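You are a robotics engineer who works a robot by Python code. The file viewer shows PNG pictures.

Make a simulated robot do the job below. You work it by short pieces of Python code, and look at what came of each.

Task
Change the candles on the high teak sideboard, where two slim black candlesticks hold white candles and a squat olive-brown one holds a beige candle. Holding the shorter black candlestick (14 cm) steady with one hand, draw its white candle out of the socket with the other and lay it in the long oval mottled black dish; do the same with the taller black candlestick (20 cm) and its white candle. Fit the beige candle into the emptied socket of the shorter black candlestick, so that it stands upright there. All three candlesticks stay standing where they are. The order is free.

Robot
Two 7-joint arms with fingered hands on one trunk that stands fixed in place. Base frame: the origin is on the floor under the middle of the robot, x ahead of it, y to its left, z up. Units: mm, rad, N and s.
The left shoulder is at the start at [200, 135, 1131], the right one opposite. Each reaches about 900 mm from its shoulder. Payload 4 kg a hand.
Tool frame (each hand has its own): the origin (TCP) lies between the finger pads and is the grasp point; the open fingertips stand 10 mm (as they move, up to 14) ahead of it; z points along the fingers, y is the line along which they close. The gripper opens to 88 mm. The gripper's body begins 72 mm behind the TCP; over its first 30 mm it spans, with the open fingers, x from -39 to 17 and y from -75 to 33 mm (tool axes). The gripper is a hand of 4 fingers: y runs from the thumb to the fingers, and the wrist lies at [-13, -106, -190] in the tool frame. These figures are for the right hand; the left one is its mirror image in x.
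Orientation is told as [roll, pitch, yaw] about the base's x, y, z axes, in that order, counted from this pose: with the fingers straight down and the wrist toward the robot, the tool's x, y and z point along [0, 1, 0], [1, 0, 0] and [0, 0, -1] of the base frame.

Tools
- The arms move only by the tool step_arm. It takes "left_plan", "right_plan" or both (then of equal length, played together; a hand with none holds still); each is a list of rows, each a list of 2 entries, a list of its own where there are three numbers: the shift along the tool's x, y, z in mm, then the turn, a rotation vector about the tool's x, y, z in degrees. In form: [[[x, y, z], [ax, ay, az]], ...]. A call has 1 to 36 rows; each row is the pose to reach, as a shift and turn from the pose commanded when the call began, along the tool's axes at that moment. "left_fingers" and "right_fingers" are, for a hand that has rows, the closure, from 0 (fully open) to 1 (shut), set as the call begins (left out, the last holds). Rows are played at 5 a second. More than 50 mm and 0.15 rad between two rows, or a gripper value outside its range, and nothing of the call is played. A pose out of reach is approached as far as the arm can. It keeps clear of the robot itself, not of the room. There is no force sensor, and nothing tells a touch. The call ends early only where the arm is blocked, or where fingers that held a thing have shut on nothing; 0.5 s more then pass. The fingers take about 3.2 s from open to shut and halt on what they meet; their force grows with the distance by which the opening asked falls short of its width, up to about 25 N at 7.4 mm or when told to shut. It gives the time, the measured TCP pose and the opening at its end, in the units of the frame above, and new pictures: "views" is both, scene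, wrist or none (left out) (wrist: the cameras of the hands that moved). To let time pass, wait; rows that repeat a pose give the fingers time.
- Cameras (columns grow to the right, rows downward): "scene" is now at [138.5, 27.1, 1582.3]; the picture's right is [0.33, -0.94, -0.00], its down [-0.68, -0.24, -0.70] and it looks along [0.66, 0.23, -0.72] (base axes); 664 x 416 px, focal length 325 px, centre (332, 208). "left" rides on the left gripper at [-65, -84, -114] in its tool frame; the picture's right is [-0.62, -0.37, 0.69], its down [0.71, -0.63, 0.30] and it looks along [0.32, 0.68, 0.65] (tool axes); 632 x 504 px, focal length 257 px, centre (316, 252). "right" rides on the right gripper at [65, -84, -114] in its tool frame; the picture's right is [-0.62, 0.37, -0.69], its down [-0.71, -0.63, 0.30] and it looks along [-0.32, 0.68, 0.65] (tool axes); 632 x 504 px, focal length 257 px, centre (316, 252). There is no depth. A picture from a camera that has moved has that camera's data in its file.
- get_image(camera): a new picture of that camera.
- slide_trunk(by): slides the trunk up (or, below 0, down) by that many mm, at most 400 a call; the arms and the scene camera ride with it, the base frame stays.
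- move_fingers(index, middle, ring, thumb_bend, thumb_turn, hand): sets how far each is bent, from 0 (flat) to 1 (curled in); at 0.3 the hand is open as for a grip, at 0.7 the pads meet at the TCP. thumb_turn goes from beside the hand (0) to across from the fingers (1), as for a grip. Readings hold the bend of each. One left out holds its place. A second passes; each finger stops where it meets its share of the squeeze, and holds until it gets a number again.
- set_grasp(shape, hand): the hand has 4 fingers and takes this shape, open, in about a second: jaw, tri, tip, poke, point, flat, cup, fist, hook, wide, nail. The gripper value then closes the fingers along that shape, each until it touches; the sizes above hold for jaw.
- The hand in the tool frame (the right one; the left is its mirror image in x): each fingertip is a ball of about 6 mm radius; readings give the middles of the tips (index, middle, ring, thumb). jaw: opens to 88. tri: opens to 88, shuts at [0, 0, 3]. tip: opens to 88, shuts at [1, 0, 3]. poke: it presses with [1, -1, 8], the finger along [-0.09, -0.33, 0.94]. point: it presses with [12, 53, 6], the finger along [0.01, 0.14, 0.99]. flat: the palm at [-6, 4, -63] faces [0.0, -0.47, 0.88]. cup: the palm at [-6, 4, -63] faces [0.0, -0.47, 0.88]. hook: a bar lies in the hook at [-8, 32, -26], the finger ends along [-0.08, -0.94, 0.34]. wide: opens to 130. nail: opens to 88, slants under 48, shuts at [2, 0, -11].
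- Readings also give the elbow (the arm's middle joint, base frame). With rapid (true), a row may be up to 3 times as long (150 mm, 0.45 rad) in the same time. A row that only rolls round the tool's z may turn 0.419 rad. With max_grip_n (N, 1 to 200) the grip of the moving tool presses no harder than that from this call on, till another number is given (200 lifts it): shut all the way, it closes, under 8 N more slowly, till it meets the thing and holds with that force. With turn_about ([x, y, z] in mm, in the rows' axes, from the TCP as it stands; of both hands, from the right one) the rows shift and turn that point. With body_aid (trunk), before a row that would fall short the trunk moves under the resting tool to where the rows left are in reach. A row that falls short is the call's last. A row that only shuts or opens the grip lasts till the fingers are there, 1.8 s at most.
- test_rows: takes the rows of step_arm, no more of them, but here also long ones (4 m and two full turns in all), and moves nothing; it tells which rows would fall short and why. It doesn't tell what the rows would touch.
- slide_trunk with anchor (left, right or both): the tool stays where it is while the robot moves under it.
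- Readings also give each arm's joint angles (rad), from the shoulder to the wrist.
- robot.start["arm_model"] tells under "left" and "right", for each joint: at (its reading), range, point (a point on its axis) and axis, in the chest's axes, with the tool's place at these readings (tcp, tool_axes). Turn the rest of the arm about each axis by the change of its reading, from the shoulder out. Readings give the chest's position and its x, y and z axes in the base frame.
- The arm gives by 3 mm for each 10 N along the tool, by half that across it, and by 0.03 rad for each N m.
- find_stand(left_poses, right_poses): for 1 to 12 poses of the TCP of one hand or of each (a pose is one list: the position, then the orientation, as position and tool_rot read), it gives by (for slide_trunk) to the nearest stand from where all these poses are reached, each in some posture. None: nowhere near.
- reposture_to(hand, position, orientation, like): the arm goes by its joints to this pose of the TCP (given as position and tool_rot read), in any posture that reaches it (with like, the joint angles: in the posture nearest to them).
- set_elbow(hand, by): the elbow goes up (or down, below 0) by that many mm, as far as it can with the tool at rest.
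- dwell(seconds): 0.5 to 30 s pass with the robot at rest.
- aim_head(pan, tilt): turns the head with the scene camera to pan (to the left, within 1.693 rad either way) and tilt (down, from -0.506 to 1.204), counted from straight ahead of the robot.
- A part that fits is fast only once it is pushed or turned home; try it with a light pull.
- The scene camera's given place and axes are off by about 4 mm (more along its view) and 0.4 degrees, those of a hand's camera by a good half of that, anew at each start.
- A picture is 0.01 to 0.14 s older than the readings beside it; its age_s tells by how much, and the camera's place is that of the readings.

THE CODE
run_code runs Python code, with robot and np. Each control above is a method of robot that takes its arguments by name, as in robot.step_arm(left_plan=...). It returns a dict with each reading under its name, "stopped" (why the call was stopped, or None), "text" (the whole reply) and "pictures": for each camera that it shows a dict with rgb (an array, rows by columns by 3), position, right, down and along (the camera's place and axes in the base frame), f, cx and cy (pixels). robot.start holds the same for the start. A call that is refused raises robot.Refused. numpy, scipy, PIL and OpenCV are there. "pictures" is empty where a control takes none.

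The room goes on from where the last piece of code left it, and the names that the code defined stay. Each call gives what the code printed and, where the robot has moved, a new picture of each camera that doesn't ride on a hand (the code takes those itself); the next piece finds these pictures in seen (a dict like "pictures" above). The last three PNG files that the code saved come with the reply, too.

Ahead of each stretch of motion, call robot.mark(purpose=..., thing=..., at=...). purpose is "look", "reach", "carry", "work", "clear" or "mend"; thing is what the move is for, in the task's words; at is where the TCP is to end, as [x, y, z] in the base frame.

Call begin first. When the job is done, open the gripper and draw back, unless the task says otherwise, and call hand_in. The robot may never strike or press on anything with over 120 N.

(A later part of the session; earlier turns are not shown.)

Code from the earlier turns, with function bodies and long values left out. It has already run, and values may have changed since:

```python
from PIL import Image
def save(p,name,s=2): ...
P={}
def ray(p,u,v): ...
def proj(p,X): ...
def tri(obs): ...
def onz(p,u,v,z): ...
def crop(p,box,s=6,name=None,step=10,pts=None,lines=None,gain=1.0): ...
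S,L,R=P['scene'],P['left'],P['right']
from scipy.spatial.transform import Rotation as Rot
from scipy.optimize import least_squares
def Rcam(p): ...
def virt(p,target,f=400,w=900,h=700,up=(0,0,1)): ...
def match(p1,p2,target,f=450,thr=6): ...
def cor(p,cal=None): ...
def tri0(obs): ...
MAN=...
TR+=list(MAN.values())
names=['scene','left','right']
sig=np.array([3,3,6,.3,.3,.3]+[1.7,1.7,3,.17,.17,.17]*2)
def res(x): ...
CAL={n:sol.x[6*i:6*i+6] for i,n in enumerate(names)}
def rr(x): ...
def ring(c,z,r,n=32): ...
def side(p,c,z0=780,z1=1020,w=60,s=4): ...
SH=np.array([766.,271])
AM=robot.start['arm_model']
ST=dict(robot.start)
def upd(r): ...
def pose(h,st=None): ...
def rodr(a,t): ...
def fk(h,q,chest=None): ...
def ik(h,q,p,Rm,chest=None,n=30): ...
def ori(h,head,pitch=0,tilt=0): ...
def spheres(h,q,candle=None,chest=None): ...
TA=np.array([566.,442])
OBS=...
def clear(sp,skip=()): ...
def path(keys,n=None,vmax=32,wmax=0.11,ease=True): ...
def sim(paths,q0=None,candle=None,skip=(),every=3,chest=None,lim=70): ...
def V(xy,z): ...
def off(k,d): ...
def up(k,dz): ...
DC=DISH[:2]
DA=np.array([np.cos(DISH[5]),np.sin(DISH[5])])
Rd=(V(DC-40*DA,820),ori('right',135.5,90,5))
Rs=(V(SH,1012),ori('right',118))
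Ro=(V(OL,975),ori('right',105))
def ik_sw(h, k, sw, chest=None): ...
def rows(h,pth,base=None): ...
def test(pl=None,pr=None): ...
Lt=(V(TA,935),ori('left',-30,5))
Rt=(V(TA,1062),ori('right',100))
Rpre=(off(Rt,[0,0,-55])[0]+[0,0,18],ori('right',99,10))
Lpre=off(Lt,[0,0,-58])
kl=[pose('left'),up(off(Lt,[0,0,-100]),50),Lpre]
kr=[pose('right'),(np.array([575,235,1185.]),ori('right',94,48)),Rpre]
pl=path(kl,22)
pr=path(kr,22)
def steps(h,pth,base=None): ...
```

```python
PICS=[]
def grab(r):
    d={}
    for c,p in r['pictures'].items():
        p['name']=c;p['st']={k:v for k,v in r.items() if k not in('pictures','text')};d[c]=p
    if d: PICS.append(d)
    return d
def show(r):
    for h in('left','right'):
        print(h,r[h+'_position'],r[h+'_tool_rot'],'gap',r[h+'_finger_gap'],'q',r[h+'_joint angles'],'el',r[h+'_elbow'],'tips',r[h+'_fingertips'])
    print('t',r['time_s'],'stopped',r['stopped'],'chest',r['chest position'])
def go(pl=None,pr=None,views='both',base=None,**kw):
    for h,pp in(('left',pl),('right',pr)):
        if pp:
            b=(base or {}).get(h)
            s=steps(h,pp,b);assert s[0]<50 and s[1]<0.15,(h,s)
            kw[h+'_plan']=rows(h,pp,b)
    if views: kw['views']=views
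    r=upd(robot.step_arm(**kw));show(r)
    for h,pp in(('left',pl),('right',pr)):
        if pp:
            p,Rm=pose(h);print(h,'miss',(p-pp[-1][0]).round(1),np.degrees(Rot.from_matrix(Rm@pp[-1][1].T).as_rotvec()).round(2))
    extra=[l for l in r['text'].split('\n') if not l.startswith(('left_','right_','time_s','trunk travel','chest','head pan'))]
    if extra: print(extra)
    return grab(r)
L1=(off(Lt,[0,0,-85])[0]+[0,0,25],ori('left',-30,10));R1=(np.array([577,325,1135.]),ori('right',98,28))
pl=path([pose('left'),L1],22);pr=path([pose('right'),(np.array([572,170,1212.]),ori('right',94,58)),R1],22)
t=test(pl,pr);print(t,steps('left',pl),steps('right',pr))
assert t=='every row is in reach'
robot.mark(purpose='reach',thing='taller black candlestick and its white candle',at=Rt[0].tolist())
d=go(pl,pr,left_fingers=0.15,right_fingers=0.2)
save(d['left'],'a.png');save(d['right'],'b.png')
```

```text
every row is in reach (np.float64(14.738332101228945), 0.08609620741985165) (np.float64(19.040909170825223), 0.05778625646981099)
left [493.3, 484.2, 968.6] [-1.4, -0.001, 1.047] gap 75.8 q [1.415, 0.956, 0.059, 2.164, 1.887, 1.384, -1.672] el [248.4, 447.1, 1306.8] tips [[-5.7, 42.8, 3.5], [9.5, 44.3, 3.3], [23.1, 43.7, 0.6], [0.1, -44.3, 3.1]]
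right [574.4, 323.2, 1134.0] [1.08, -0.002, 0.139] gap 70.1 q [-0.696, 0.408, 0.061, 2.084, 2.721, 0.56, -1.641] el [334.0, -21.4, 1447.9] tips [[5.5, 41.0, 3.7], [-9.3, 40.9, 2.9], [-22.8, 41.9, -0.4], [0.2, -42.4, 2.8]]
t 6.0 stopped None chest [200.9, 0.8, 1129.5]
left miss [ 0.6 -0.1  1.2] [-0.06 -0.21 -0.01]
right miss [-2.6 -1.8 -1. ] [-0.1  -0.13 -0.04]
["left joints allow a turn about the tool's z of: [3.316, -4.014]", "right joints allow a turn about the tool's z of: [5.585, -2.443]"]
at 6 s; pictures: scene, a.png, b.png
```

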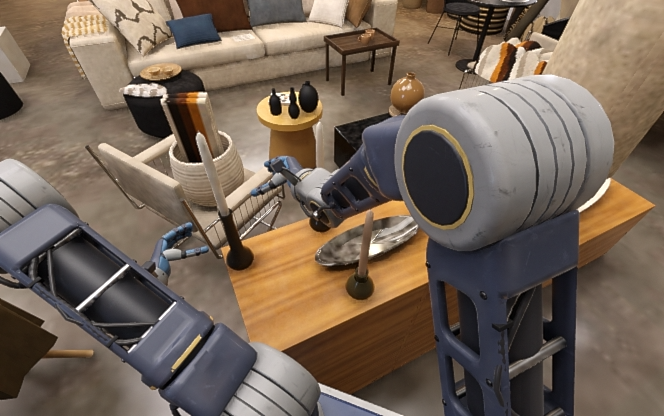

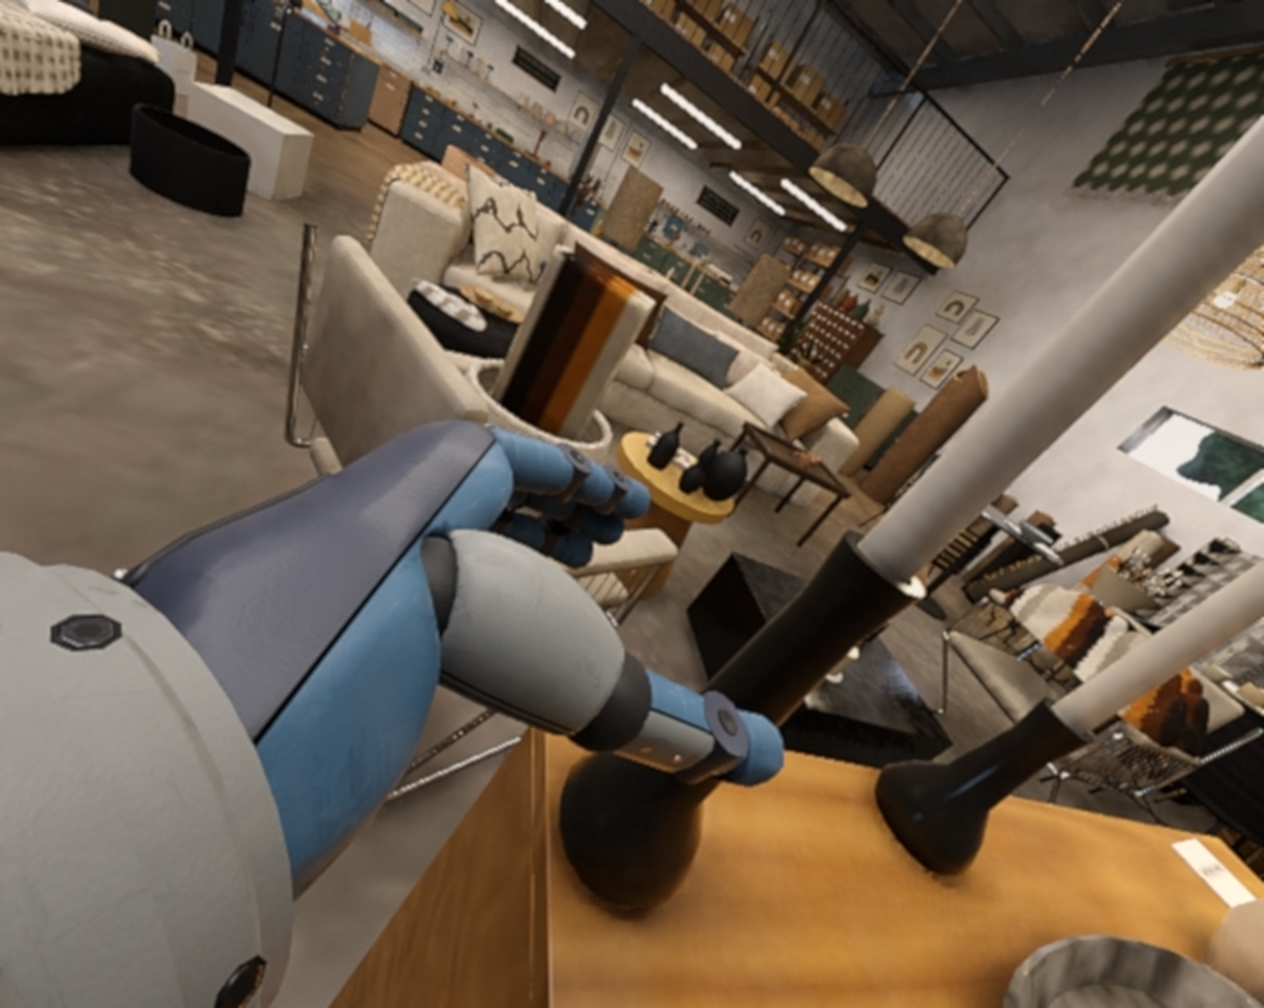

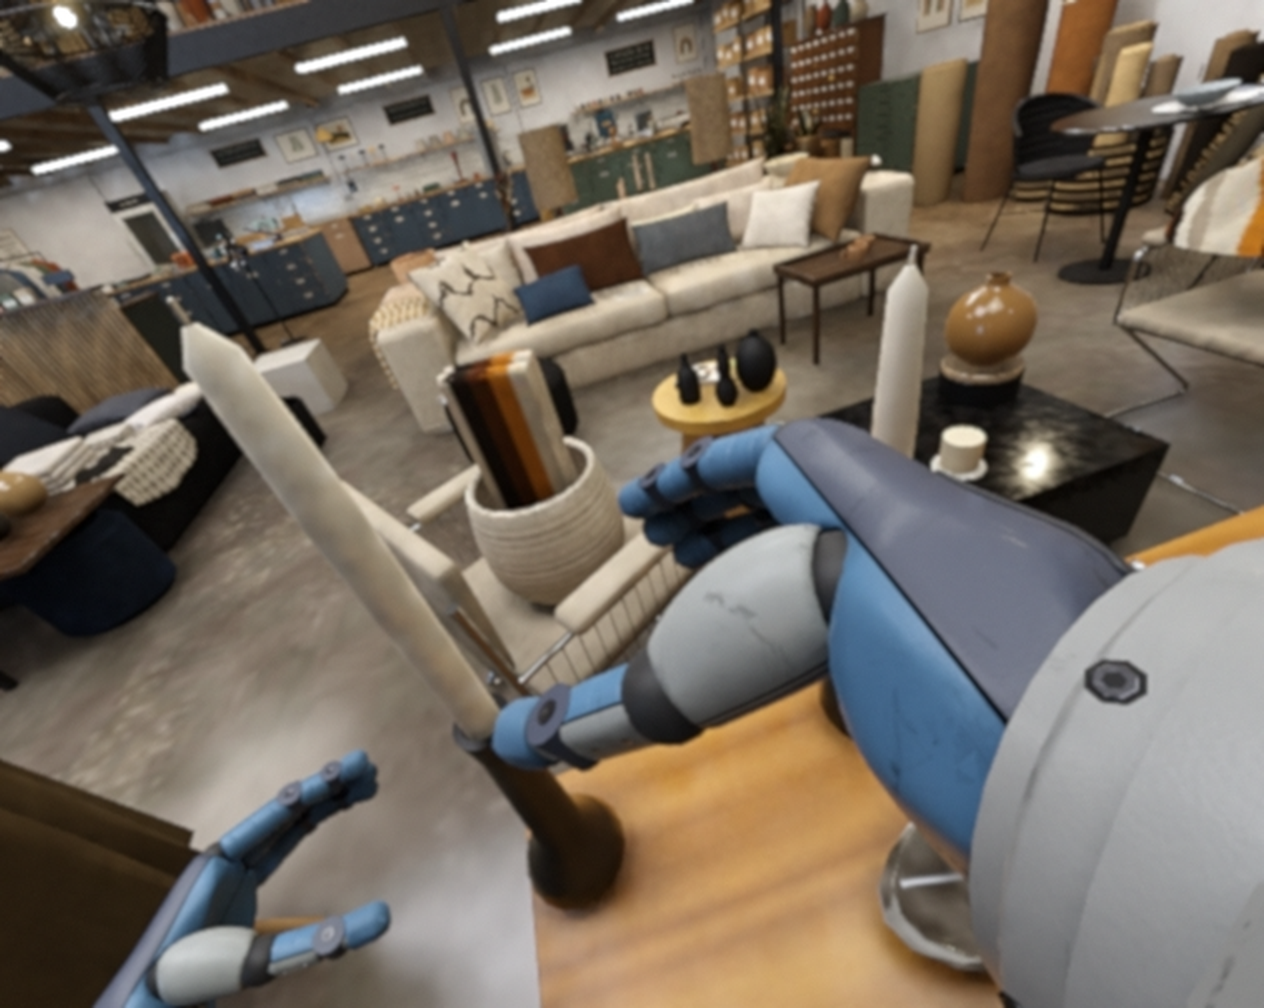

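```python
D1=d
ALL=[S,L,R]
def mask_ok(p,u):
    if p['name']=='scene': return True
    x=u[0] if p['name']=='left' else 632-u[0]
    return not (u[1]>205 and x<410)
def addviews(new,T=[2200,1200,700],maxper=25,against=None):
    rng=np.random.default_rng(0)
    for p in new:
        for o in (against or ALL):
            if o is p or np.linalg.norm(p['position']-o['position'])<30: continue
            m=[x for x in match(cor(p),cor(o),T,f=350,thr=3) if mask_ok(p,x[0]) and mask_ok(o,x[1])]
            print(p['name'],o['name'],len(m),end='; ')
            for i in rng.permutation(len(m))[:maxper]: TR.append([(p,*m[i][0]),(o,*m[i][1])])
        ALL.append(p)
addviews([D1['scene'],D1['left'],D1['right']],maxper=60)
KNOWN=[]
def ba():
    global CAL
    idx={id(p):i for i,p in enumerate(ALL)};n=len(ALL)
    ti=np.array([j for j,t in enumerate(TR) for o in t]);ci=np.array([idx[id(o[0])] for t in TR for o in t]);uv=np.array([o[1:] for t in TR for o in t],float)
    f=np.array([p['f'] for p in ALL])[ci];c0=np.array([[p['cx'],p['cy']] for p in ALL])[ci]
    dl=np.c_[(uv-c0)/f[:,None],np.ones(len(uv))];dl/=np.linalg.norm(dl,axis=1)[:,None]
    sg=np.r_[sig,np.tile([.3,.3,.3,.06,.06,.06],n)]
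    def cams(x):
        cal={m:x[6*i:6*i+6] for i,m in enumerate(names)}
        return [cor(p,{p['name']:cal[p['name']]+x[18+6*i:24+6*i]}) for i,p in enumerate(ALL)]
    def rs(x):
        cs=cams(x);O=np.array([c['position'] for c in cs])[ci];Rm=np.array([Rcam(c) for c in cs])[ci]
        dw=np.einsum('nij,nj->ni',Rm,dl);dw/=np.linalg.norm(dw,axis=1)[:,None];Mx=np.eye(3)-dw[:,:,None]*dw[:,None,:];w=np.ones(len(uv))
        for it in range(2):
            A=np.zeros((len(TR),3,3));b=np.zeros((len(TR),3));np.add.at(A,ti,Mx*w[:,None,None]);np.add.at(b,ti,np.einsum('nij,nj->ni',Mx,O)*w[:,None])
            X=np.linalg.solve(A,b[...,None])[...,0];w=1e6/np.sum((X[ti]-O)**2,1)
        pc=np.einsum('nji,nj->ni',Rm,X[ti]-O);r=(c0+f[:,None]*pc[:,:2]/pc[:,2:]-uv)/.35
        nn=np.linalg.norm(r,axis=1)[:,None];r=r*np.sqrt(2*np.log1p(nn*nn/2))/(nn+1e-9)
        k=[(proj(cs[idx[id(p)]],Xk)-[u,v])/s for p,u,v,Xk,s in KNOWN]
        return np.concatenate([r.ravel(),x/sg]+k)
    x0=np.r_[np.concatenate([CAL[m] for m in names]),np.zeros(6*n)]
    s=least_squares(rs,x0,x_scale=sg,max_nfev=30)
    CAL={m:s.x[6*i:6*i+6] for i,m in enumerate(names)};print();print(s.x.reshape(-1,6).round(2),s.cost,len(TR))
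ba()
Image.fromarray(np.hstack([side(cor(p),TA,780,1250,40,3) for p in (L,D1['scene'],D1['left'],D1['right'])]+[side(cor(p),SH,780,1250,40,3) for p in (D1['left'],D1['right'])])).save('a.png')
def tips(h,st=None):
    st=st or ST;p,Rm=pose(h,st);return [p+Rm@t for t in st[h+'_fingertips']]
crop(cor(D1['right']),(100,230,360,500),5,'b.png',pts=tips('left')+tips('right'),step=20)
crop(cor(D1['scene']),(150,130,320,280),7,'c.png',pts=tips('left')+tips('right'),step=20)
```

```text
scene left 18; scene right 30; left scene 0; left left 89; left right 15; left scene 34; right scene 18; right left 95; right right 42; right scene 27; right left 97; 
[[ 1.15 -0.49 -2.74 -0.24  0.45 -0.26]
 [-2.6  -1.83  0.22  0.08 -0.22 -0.23]
 [-2.09  1.27  0.11  0.09  0.15 -0.03]
 [ 0.13  0.27  0.   -0.02 -0.01  0.03]
 [-0.07 -0.01 -0.01  0.   -0.01 -0.05]
 [-0.13  0.1   0.03 -0.   -0.01 -0.02]
 [-0.12 -0.28 -0.01  0.01  0.03 -0.04]
 [-0.01 -0.04  0.02  0.01 -0.02  0.03]
 [ 0.06 -0.06 -0.03  0.01  0.03  0.01]] 359.4892938970275 484
at 6 s; pictures: a.png, b.png, c.png
```

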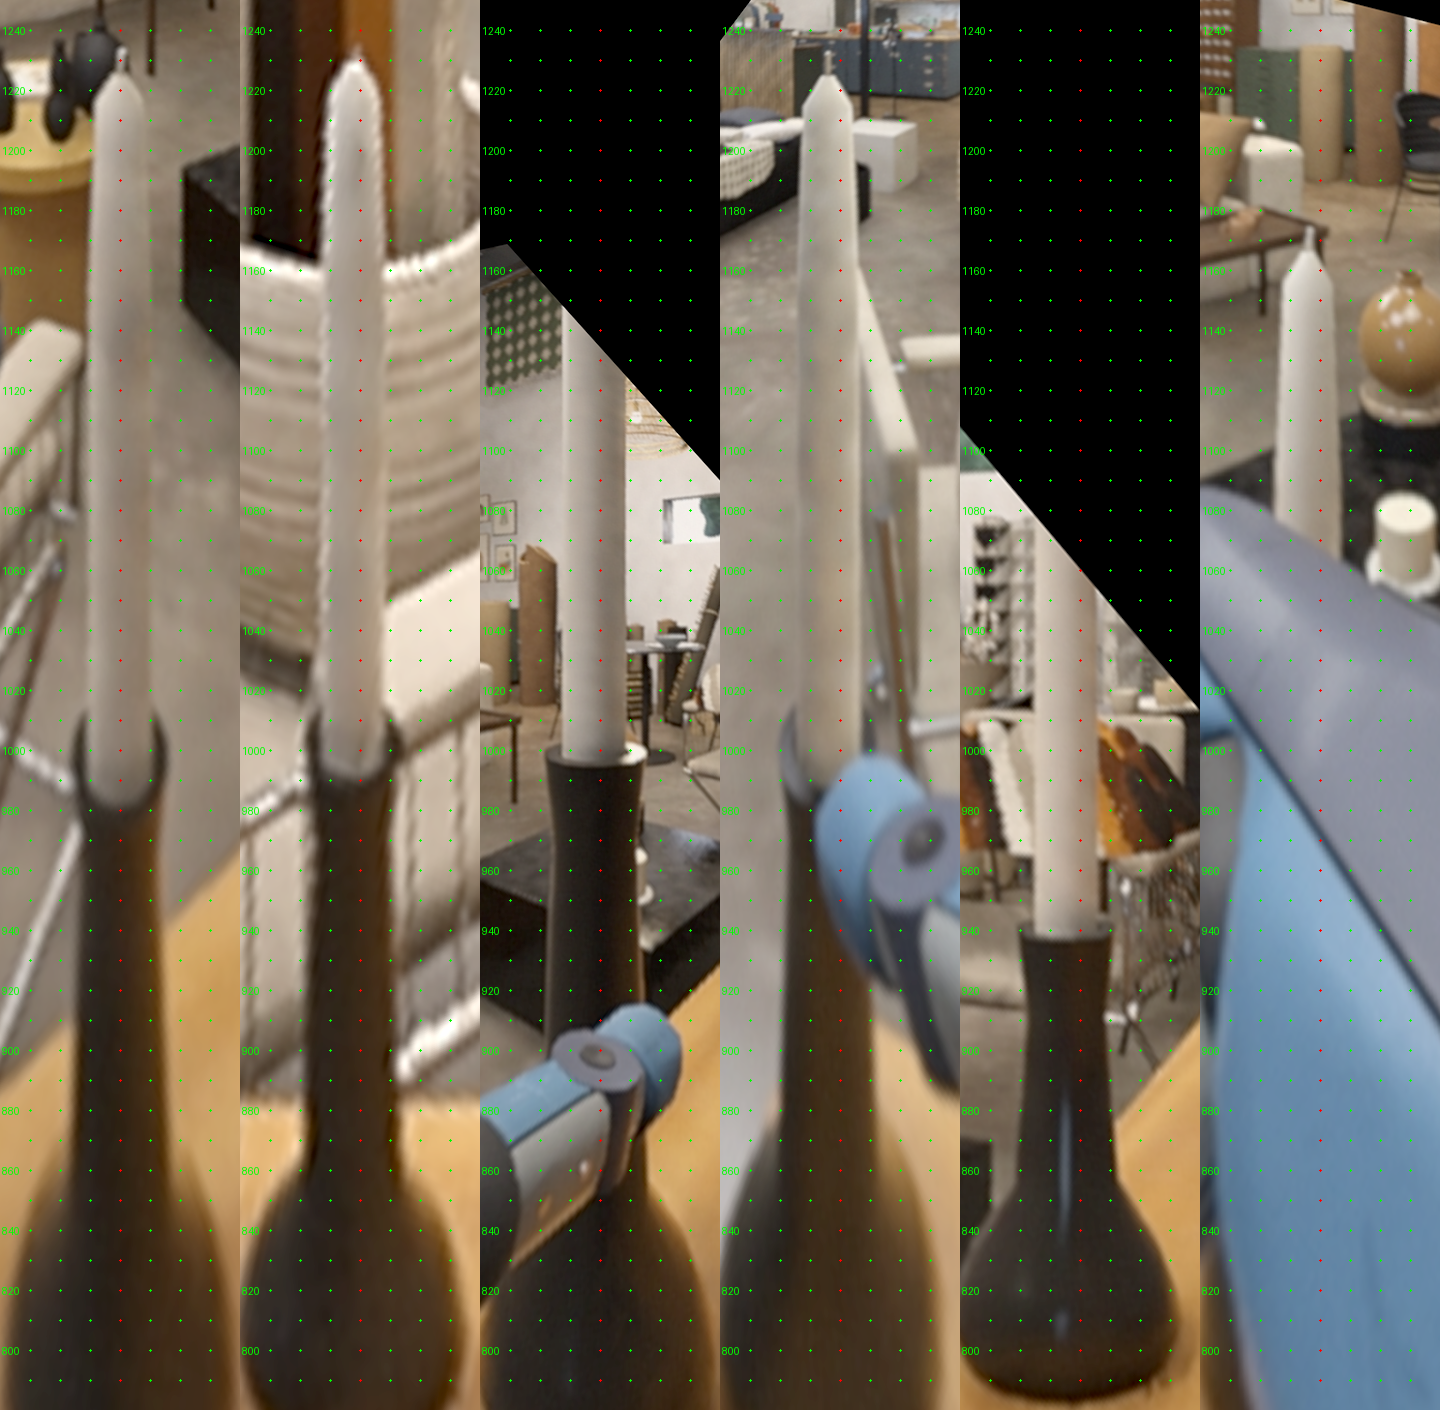

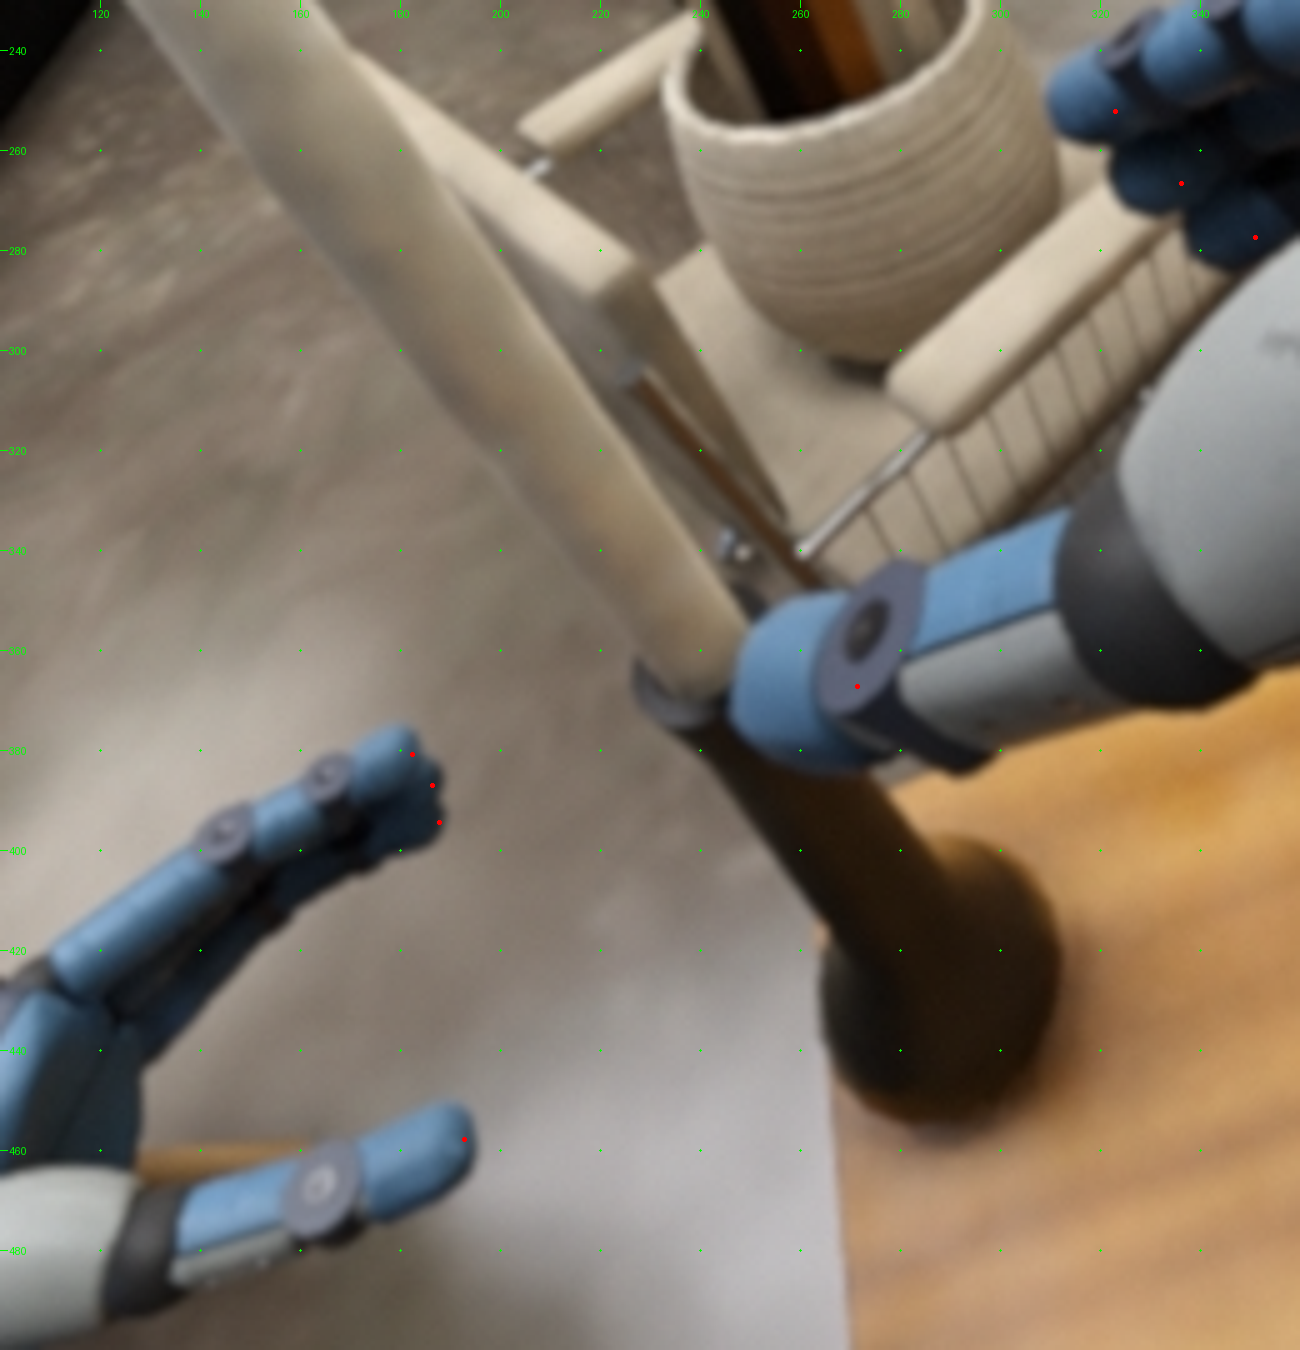

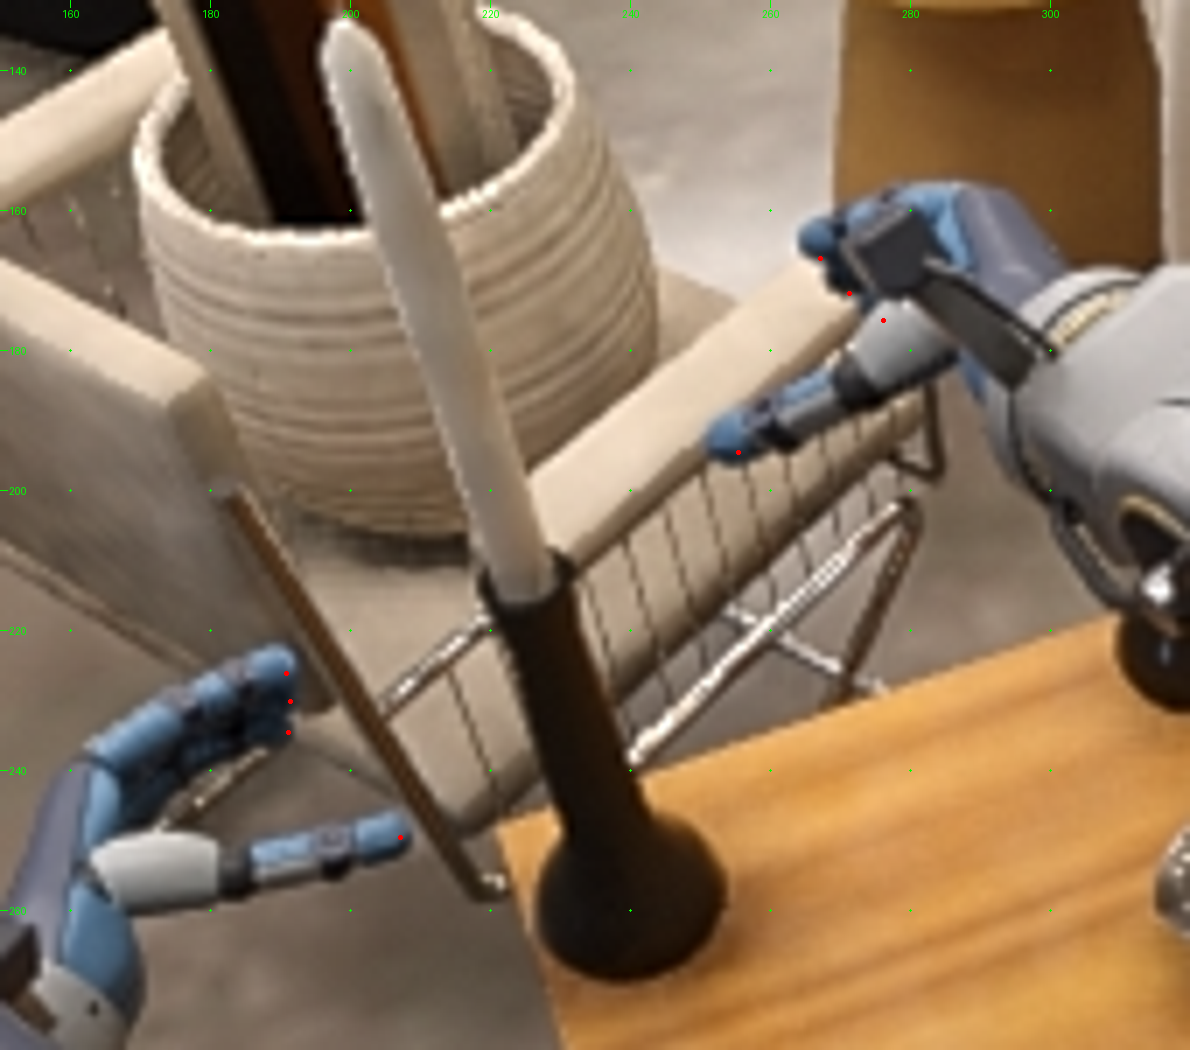

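```python
a=crop(D1['left'],(260,210,480,410),5,pts=tips('left'),step=10)
a.save('a.png')
ims=[crop(D1['right'],(75,135,125,185),10),crop(D1['right'],(430,110,480,160),10),crop(D1['left'],(510,335,560,385),10)]
ims2=[crop(D1['right'],(235,340,285,390),10,pts=tips('right')),crop(D1['right'],(300,235,350,285),10,pts=tips('right')),crop(R,(230,355,280,405),10,pts=tips('right',robot.start))]
Image.fromarray(np.vstack([np.hstack(ims),np.hstack(ims2)])).save('b.png')
for h in ('left','right'):
    for p,st in((P[h],robot.start),(D1[h],ST)):
        t,Rm=pose(h,st);print(h,Rm.T@(p['position']-t),(Rm.T@p['along']).round(4),(fk(h,st[h+'_joint angles'],st['chest position'])[0]-t).round(1))
```

```text
left [ -64.38406784  -84.37727929 -113.7473804 ] [0.3253 0.6842 0.6527] [-1.1  0.   0.2]
left [ -64.32253912  -83.2506742  -115.29677448] [0.3243 0.6825 0.655 ] [-2.2  0.1  0.9]
right [  64.1859375   -84.92823045 -114.09461469] [-0.3224  0.6852  0.6532] [-2.1 -0.7 -1. ]
right [  67.53175706  -83.54136095 -112.67547559] [-0.3258  0.684   0.6526] [0.4 0.  1.7]
at 6 s; pictures: a.png, b.png
```

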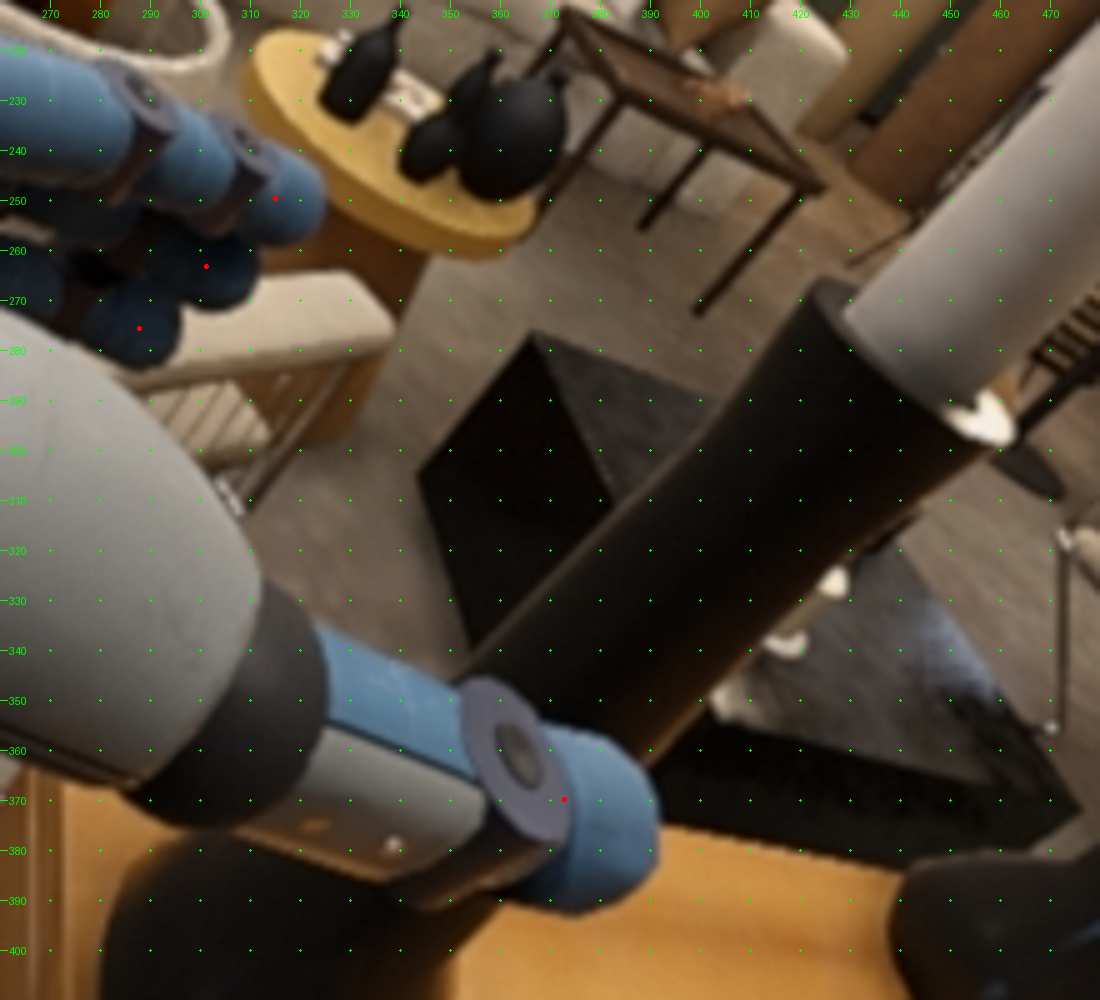

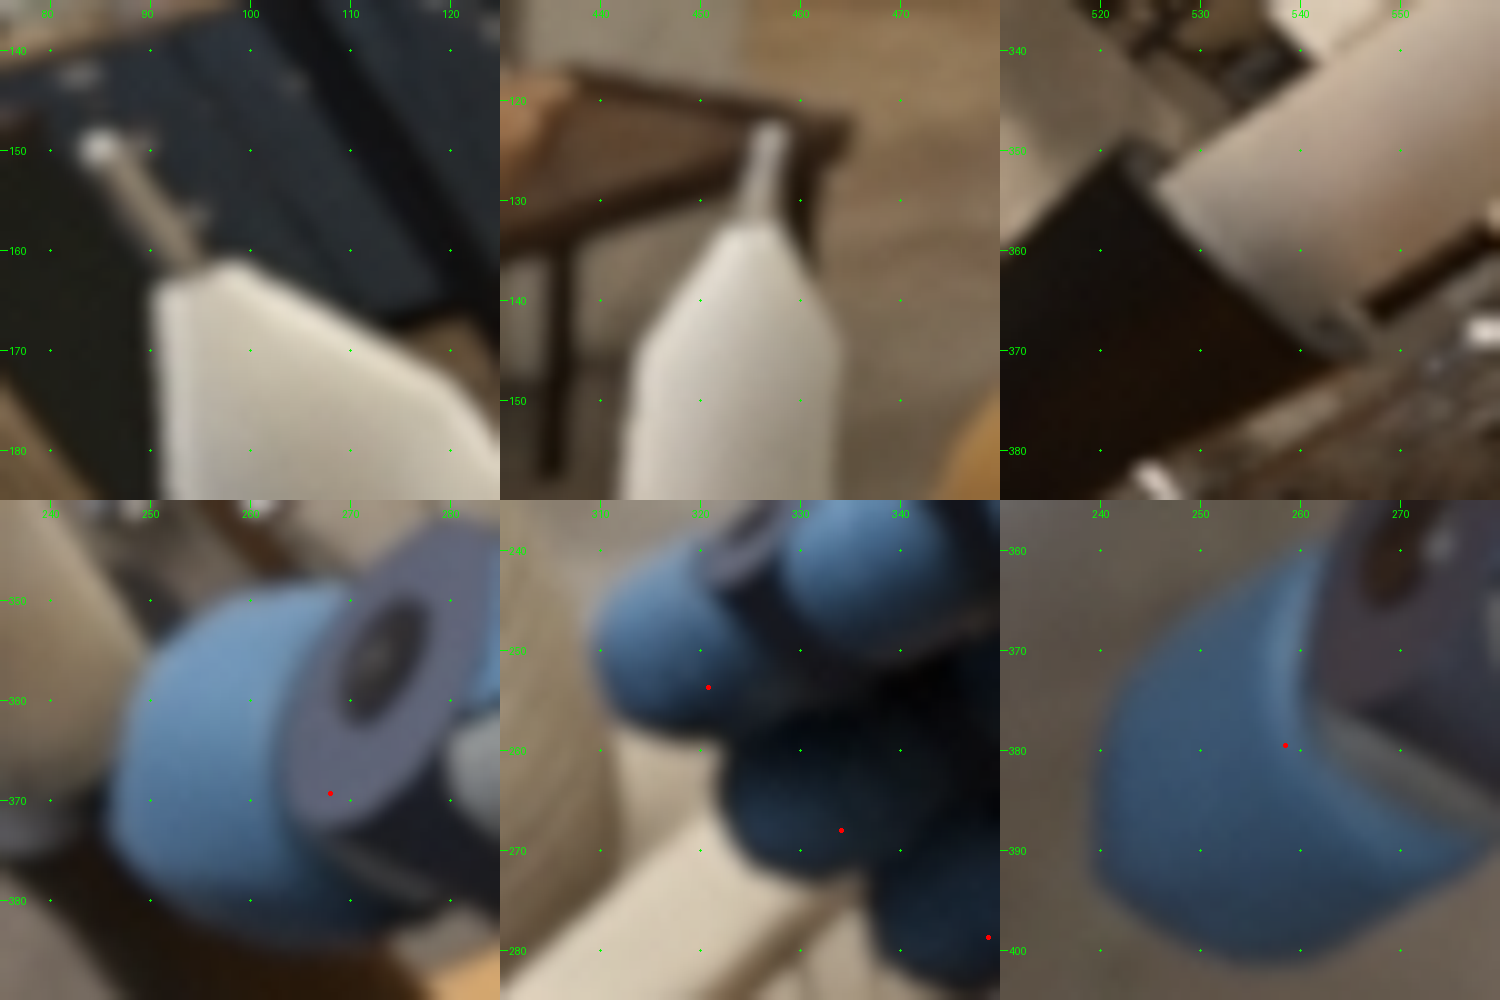

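```python
CAMT={'left':np.array([-65,-84,-114.]),'right':np.array([65,-84,-114.])}
CAMR={h:Rot.from_matrix([pose(h,st)[1].T@Rcam(p) for p,st in((P[h],robot.start),(D1[h],ST))]).mean().as_matrix() for h in CAMT}
def campose(p):
    h=p['name'];Rm=Rot.from_matrix(Rcam(p)@CAMR[h].T).as_matrix();return p['position']-Rm@CAMT[h],Rm
def tipw(p,t): a,Rm=campose(p);return a+Rm@np.array(t,float)
l1,r1,s1=D1['left'],D1['right'],D1['scene']
tl=[[-5.3,43.4,3.2],[9.2,43.9,3.2],[22.8,43.7,.2],[0,-44.1,2.6]];tr_=[[5.3,41,3.3],[-9.2,41.3,3.1],[-22.8,41.6,0],[0,-42.2,2.7]]
KNOWN=[(l1,316,250,tipw(l1,tl[0]),1),(l1,302.5,263.5,tipw(l1,tl[1]),1),(l1,287.5,275,tipw(l1,tl[2]),1),(l1,375.5,375,tipw(l1,tl[3]),2.5),
(r1,318.3,250.3,tipw(r1,tr_[0]),1),(r1,331,264.2,tipw(r1,tr_[1]),1),(r1,345.5,275.5,tipw(r1,tr_[2]),1),(r1,263,367.5,tipw(r1,tr_[3]),2.5),
(r1,189,456.3,tipw(l1,tl[3]),1.2),(r1,179,380.5,tipw(l1,tl[0]),1.2),
(s1,254,192.5,tipw(r1,tr_[3]),.7),(s1,267,164,tipw(r1,tr_[0]),.7),(s1,206,248.7,tipw(l1,tl[3]),.7),(s1,189.7,225,tipw(l1,tl[0]),.7)]
MAN['short tip'].append((r1,455.3,132.5));MAN['short socket'].append((l1,534.5,359.8))
MAN['tall tip']=[(r1,94.7,162.3),(L,274.7,177),(s1,199,133.3)];MAN['tall socket']=[(L,383.5,244),(l1,442.3,282.7),(s1,225.1,212.3)]
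TR+=[MAN['tall tip'],MAN['tall socket']]
ba()
for k,t in MAN.items():
    X,r=tri0([(cor(p),u,v) for p,u,v in t]);print(k,X.round(1),r.round(1))
print([(proj(cor(p),X)-[u,v]).round(1).tolist() for p,u,v,X,s in KNOWN])
def T3(k): return tri0([(cor(p),u,v) for p,u,v in MAN[k]])[0]
TA=(T3('tall tip')+T3('tall socket'))[:2]/2;SH=(T3('short tip')+T3('short socket'))[:2]/2;OL=(T3('beige tip')+T3('olive socket'))[:2]/2
print(TA,SH,OL)
Image.fromarray(np.hstack([side(cor(p),TA,780,1250,40,3) for p in (L,D1['scene'],D1['left'],D1['right'])]+[side(cor(p),SH,780,1250,40,3) for p in (D1['left'],D1['right'])])).save('a.png')
```

```text
[[ 0.14  1.19 -2.78 -0.23  0.55 -0.37]
 [-1.56 -0.36  1.6   0.09 -0.22 -0.32]
 [-0.9   1.4  -0.19  0.06  0.19 -0.11]
 [ 0.04 -0.03 -0.04 -0.01 -0.01  0.03]
 [-0.06 -0.01 -0.04  0.03  0.02 -0.06]
 [-0.26  0.15  0.05  0.01  0.   -0.02]
 [-0.03  0.04  0.04  0.    0.03 -0.05]
 [ 0.01 -0.    0.05 -0.02 -0.04  0.02]
 [ 0.23 -0.1  -0.06 -0.01  0.02  0.  ]] 385.5331288315271 486
short socket [770.6 272.  938.7] [ 0.  -0.4 -0.9 -0.6 -0.7 -0.5 -0.   1.4]
short tip [ 769.1  273.6 1165.6] [-0.5  1.5 -0.8  0.5  0.6 -0.3]
olive socket [590.6  94.3 874.5] [ 0.4 -0.4  0.5  0.3 -0.1 -0.1]
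beige tip [ 590.2   94.8 1106. ] [ 0.2  0.1 -0.  -0.1]
short bulb [767.7 270.7 814.4] [-0.   0.4  0.1 -0.1  0.1 -0.3]
olive bulb [587.4  94.8 815.8] [ 0.1 -0.4  0.3  0.2  0.   0. ]
pillar [1822.6  223.9  428.6] [ 0.   0.3 -0.2 -0.1  0.  -0. ]
tall tip [ 563.   443.1 1224.5] [ 0.1 -0.1 -0.2 -0.1 -0.2  1.1]
tall socket [564.9 442.1 998.5] [ 0.3 -0.  -0.1 -0.4  0.9  0.8]
[[-0.6, 0.0], [0.2, 0.4], [1.1, 0.8], [-1.8, -2.8], [0.5, -0.3], [0.4, -0.2], [0.2, 0.1], [2.2, -4.4], [0.6, 1.3], [1.3, 0.1], [0.5, 0.5], [-0.5, 1.3], [0.0, 0.3], [0.2, 0.5]]
[563.92124978 442.59852314] [769.86705923 272.75223375] [590.40857759  94.54986148]
at 6 s; pictures: a.png
```

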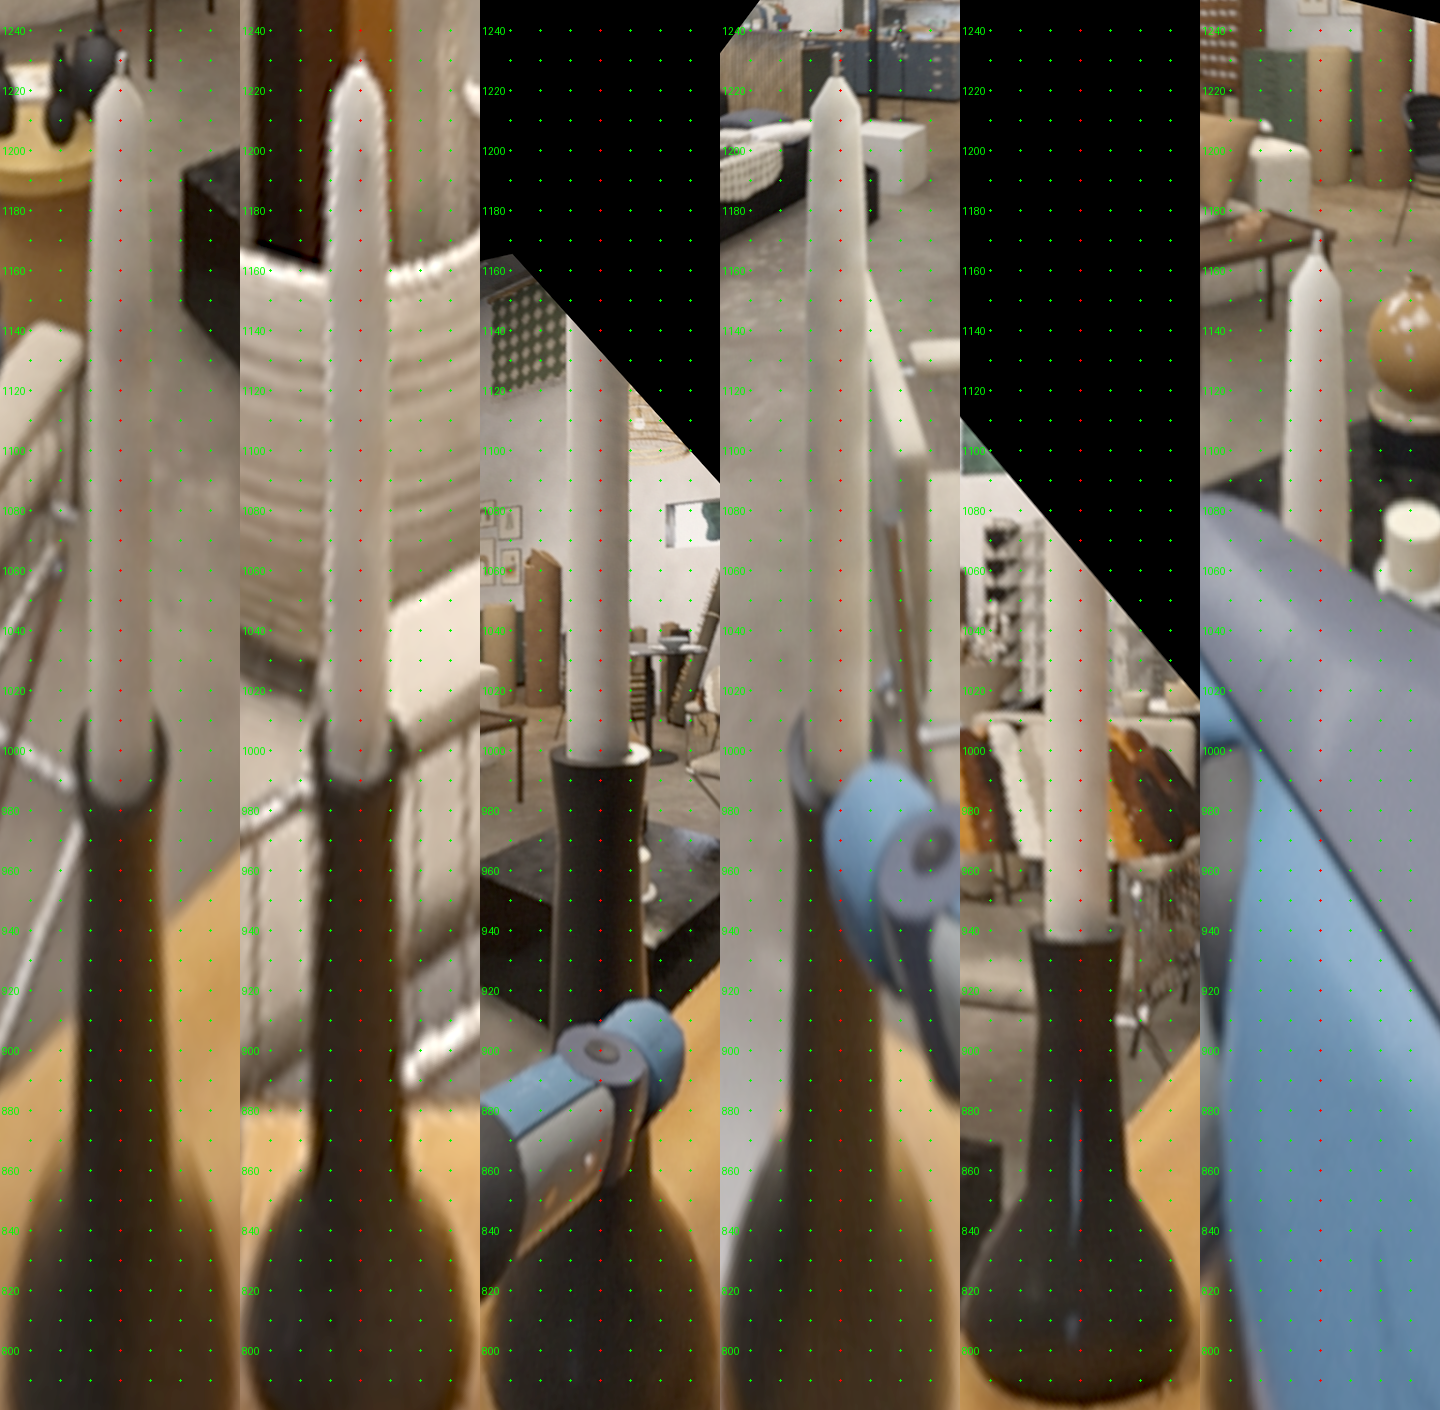

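```python
TA=np.array([564.2,442.5]);SH=np.array([769.5,273.3])
for k in OBS:
    if k[:4]=='tall': OBS[k]=(TA,*OBS[k][1:])
    if k[:5]=='short': OBS[k]=(SH,*OBS[k][1:])
    if k[:5] in('olive','beige'): OBS[k]=(OL,*OBS[k][1:])
CMD={'left':(L1[0]+[0,0.2,0.4],L1[1]),'right':(R1[0]+[-1.8,-.5,-.2],R1[1])}
def mv(kl=None,kr=None,n=None,views='both',blend=0.35,check=True,pl=None,pr=None,vmax=32,wmax=.11,ease=True,**kw):
    ks={h:[CMD[h]]+list(k) for h,k in(('left',kl),('right',kr)) if k}
    if ks: n=n or max(len(path(k,vmax=vmax,wmax=wmax)) for k in ks.values())
    ps={h:path(k,n,ease=ease) for h,k in ks.items()}
    if pl: ps['left']=pl
    if pr: ps['right']=pr
    if check:
        t=robot.test_rows(**{h+'_plan':rows(h,p,CMD[h]) for h,p in ps.items()})['text']
        assert t.startswith('every row is in reach'),t
    d=go(ps.get('left'),ps.get('right'),views,CMD,**kw)
    for h,p in ps.items():
        a,Rm=pose(h)
        if h in d:
            a2,R2=campose(d[h]);a=(a+a2)/2;Rm=Rot.from_matrix([Rm,R2]).mean().as_matrix()
            print(h,'fused miss',(a-p[-1][0]).round(1))
        if ST['stopped']: CMD[h]=(a,Rm)
        else: CMD[h]=(p[-1][0]+blend*(a-p[-1][0]),Rot.from_rotvec(blend*Rot.from_matrix(Rm@p[-1][1].T).as_rotvec()).as_matrix()@p[-1][1])
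    return d
Lt=off((V(TA,945),ori('left',-30,2)),[0,0,-1]);Rt=off((V(TA,1062),ori('right',102)),[0,0,-1])
kl=[off(Lt,[0,0,-35]),Lt];kr=[(off(Rt,[0,0,-38])[0]+[0,0,14],ori('right',101,7)),Rt]
sim({'left':path([CMD['left']]+kl,10),'right':path([CMD['right']]+kr,10)},every=5)
d=mv(kl,kr,10,left_fingers=0.35,right_fingers=0.42)
save(d['left'],'a.png');save(d['right'],'b.png')
```

```text
4 l [527. 464. 947.] q [ 1.38  1.1   0.14  2.13  1.96  1.45 -1.72] el [ 268.  466. 1261.] err 0 dq 0.02
4 r [ 574.  379. 1090.] q [-0.7   0.68  0.12  1.99  2.79  0.92 -1.62] el [ 392.   34. 1387.] err 0 dq 0.07
9 l [563. 443. 945.] q [ 1.32  1.12  0.2   2.14  2.06  1.43 -1.77] el [ 291.  463. 1256.] err 0 dq 0.01
9 r [ 564.  442. 1062.] q [-0.73  0.92  0.2   1.8   2.83  1.11 -1.6 ] el [ 424.   78. 1320.] err 2 dq 0.02
  clear {('left', 'tall'): (24, 'fing', 9), 'self': (77, 'fing', 'hand', 9), ('right', 'beige'): (52, 'cam', 3), ('left', 'tallc'): (52, 'fing', 7), ('right', 'tallc'): (30, 'fing', 9), ('right', 'tall'): (50, 'fing', 9)}
left [563.9, 442.6, 946.4] [-1.533, 0.001, 1.05] gap 58.5 q [1.316, 1.11, 0.194, 2.149, 2.059, 1.438, -1.77] el [293.4, 458.4, 1259.3] tips [[-5.1, 35.0, 3.9], [8.6, 34.4, 2.7], [23.3, 35.0, -0.5], [0.1, -34.6, 3.4]]
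right [563.7, 441.5, 1063.5] [1.573, -0.001, 0.21] gap 51.3 q [-0.757, 0.911, 0.175, 1.806, 2.847, 1.121, -1.581] el [421.3, 81.4, 1322.9] tips [[4.4, 30.9, 2.4], [-9.1, 31.6, 3.8], [-23.4, 32.2, 0.6], [0.4, -31.9, 3.3]]
t 8.4 stopped None chest [202.0, 0.4, 1130.5]
left miss [ 0.6 -0.4  1.4] [0.03 0.17 0.16]
right miss [-0.7 -0.   1.5] [ 0.14 -0.03  0.03]
["left joints allow a turn about the tool's z of: [1.745, -4.189]", "right joints allow a turn about the tool's z of: [4.014, -2.269]"]
left fused miss [ 0.5 -0.1  1.1]
right fused miss [-1.   0.3  0.8]
at 8 s; pictures: scene, a.png, b.png
```

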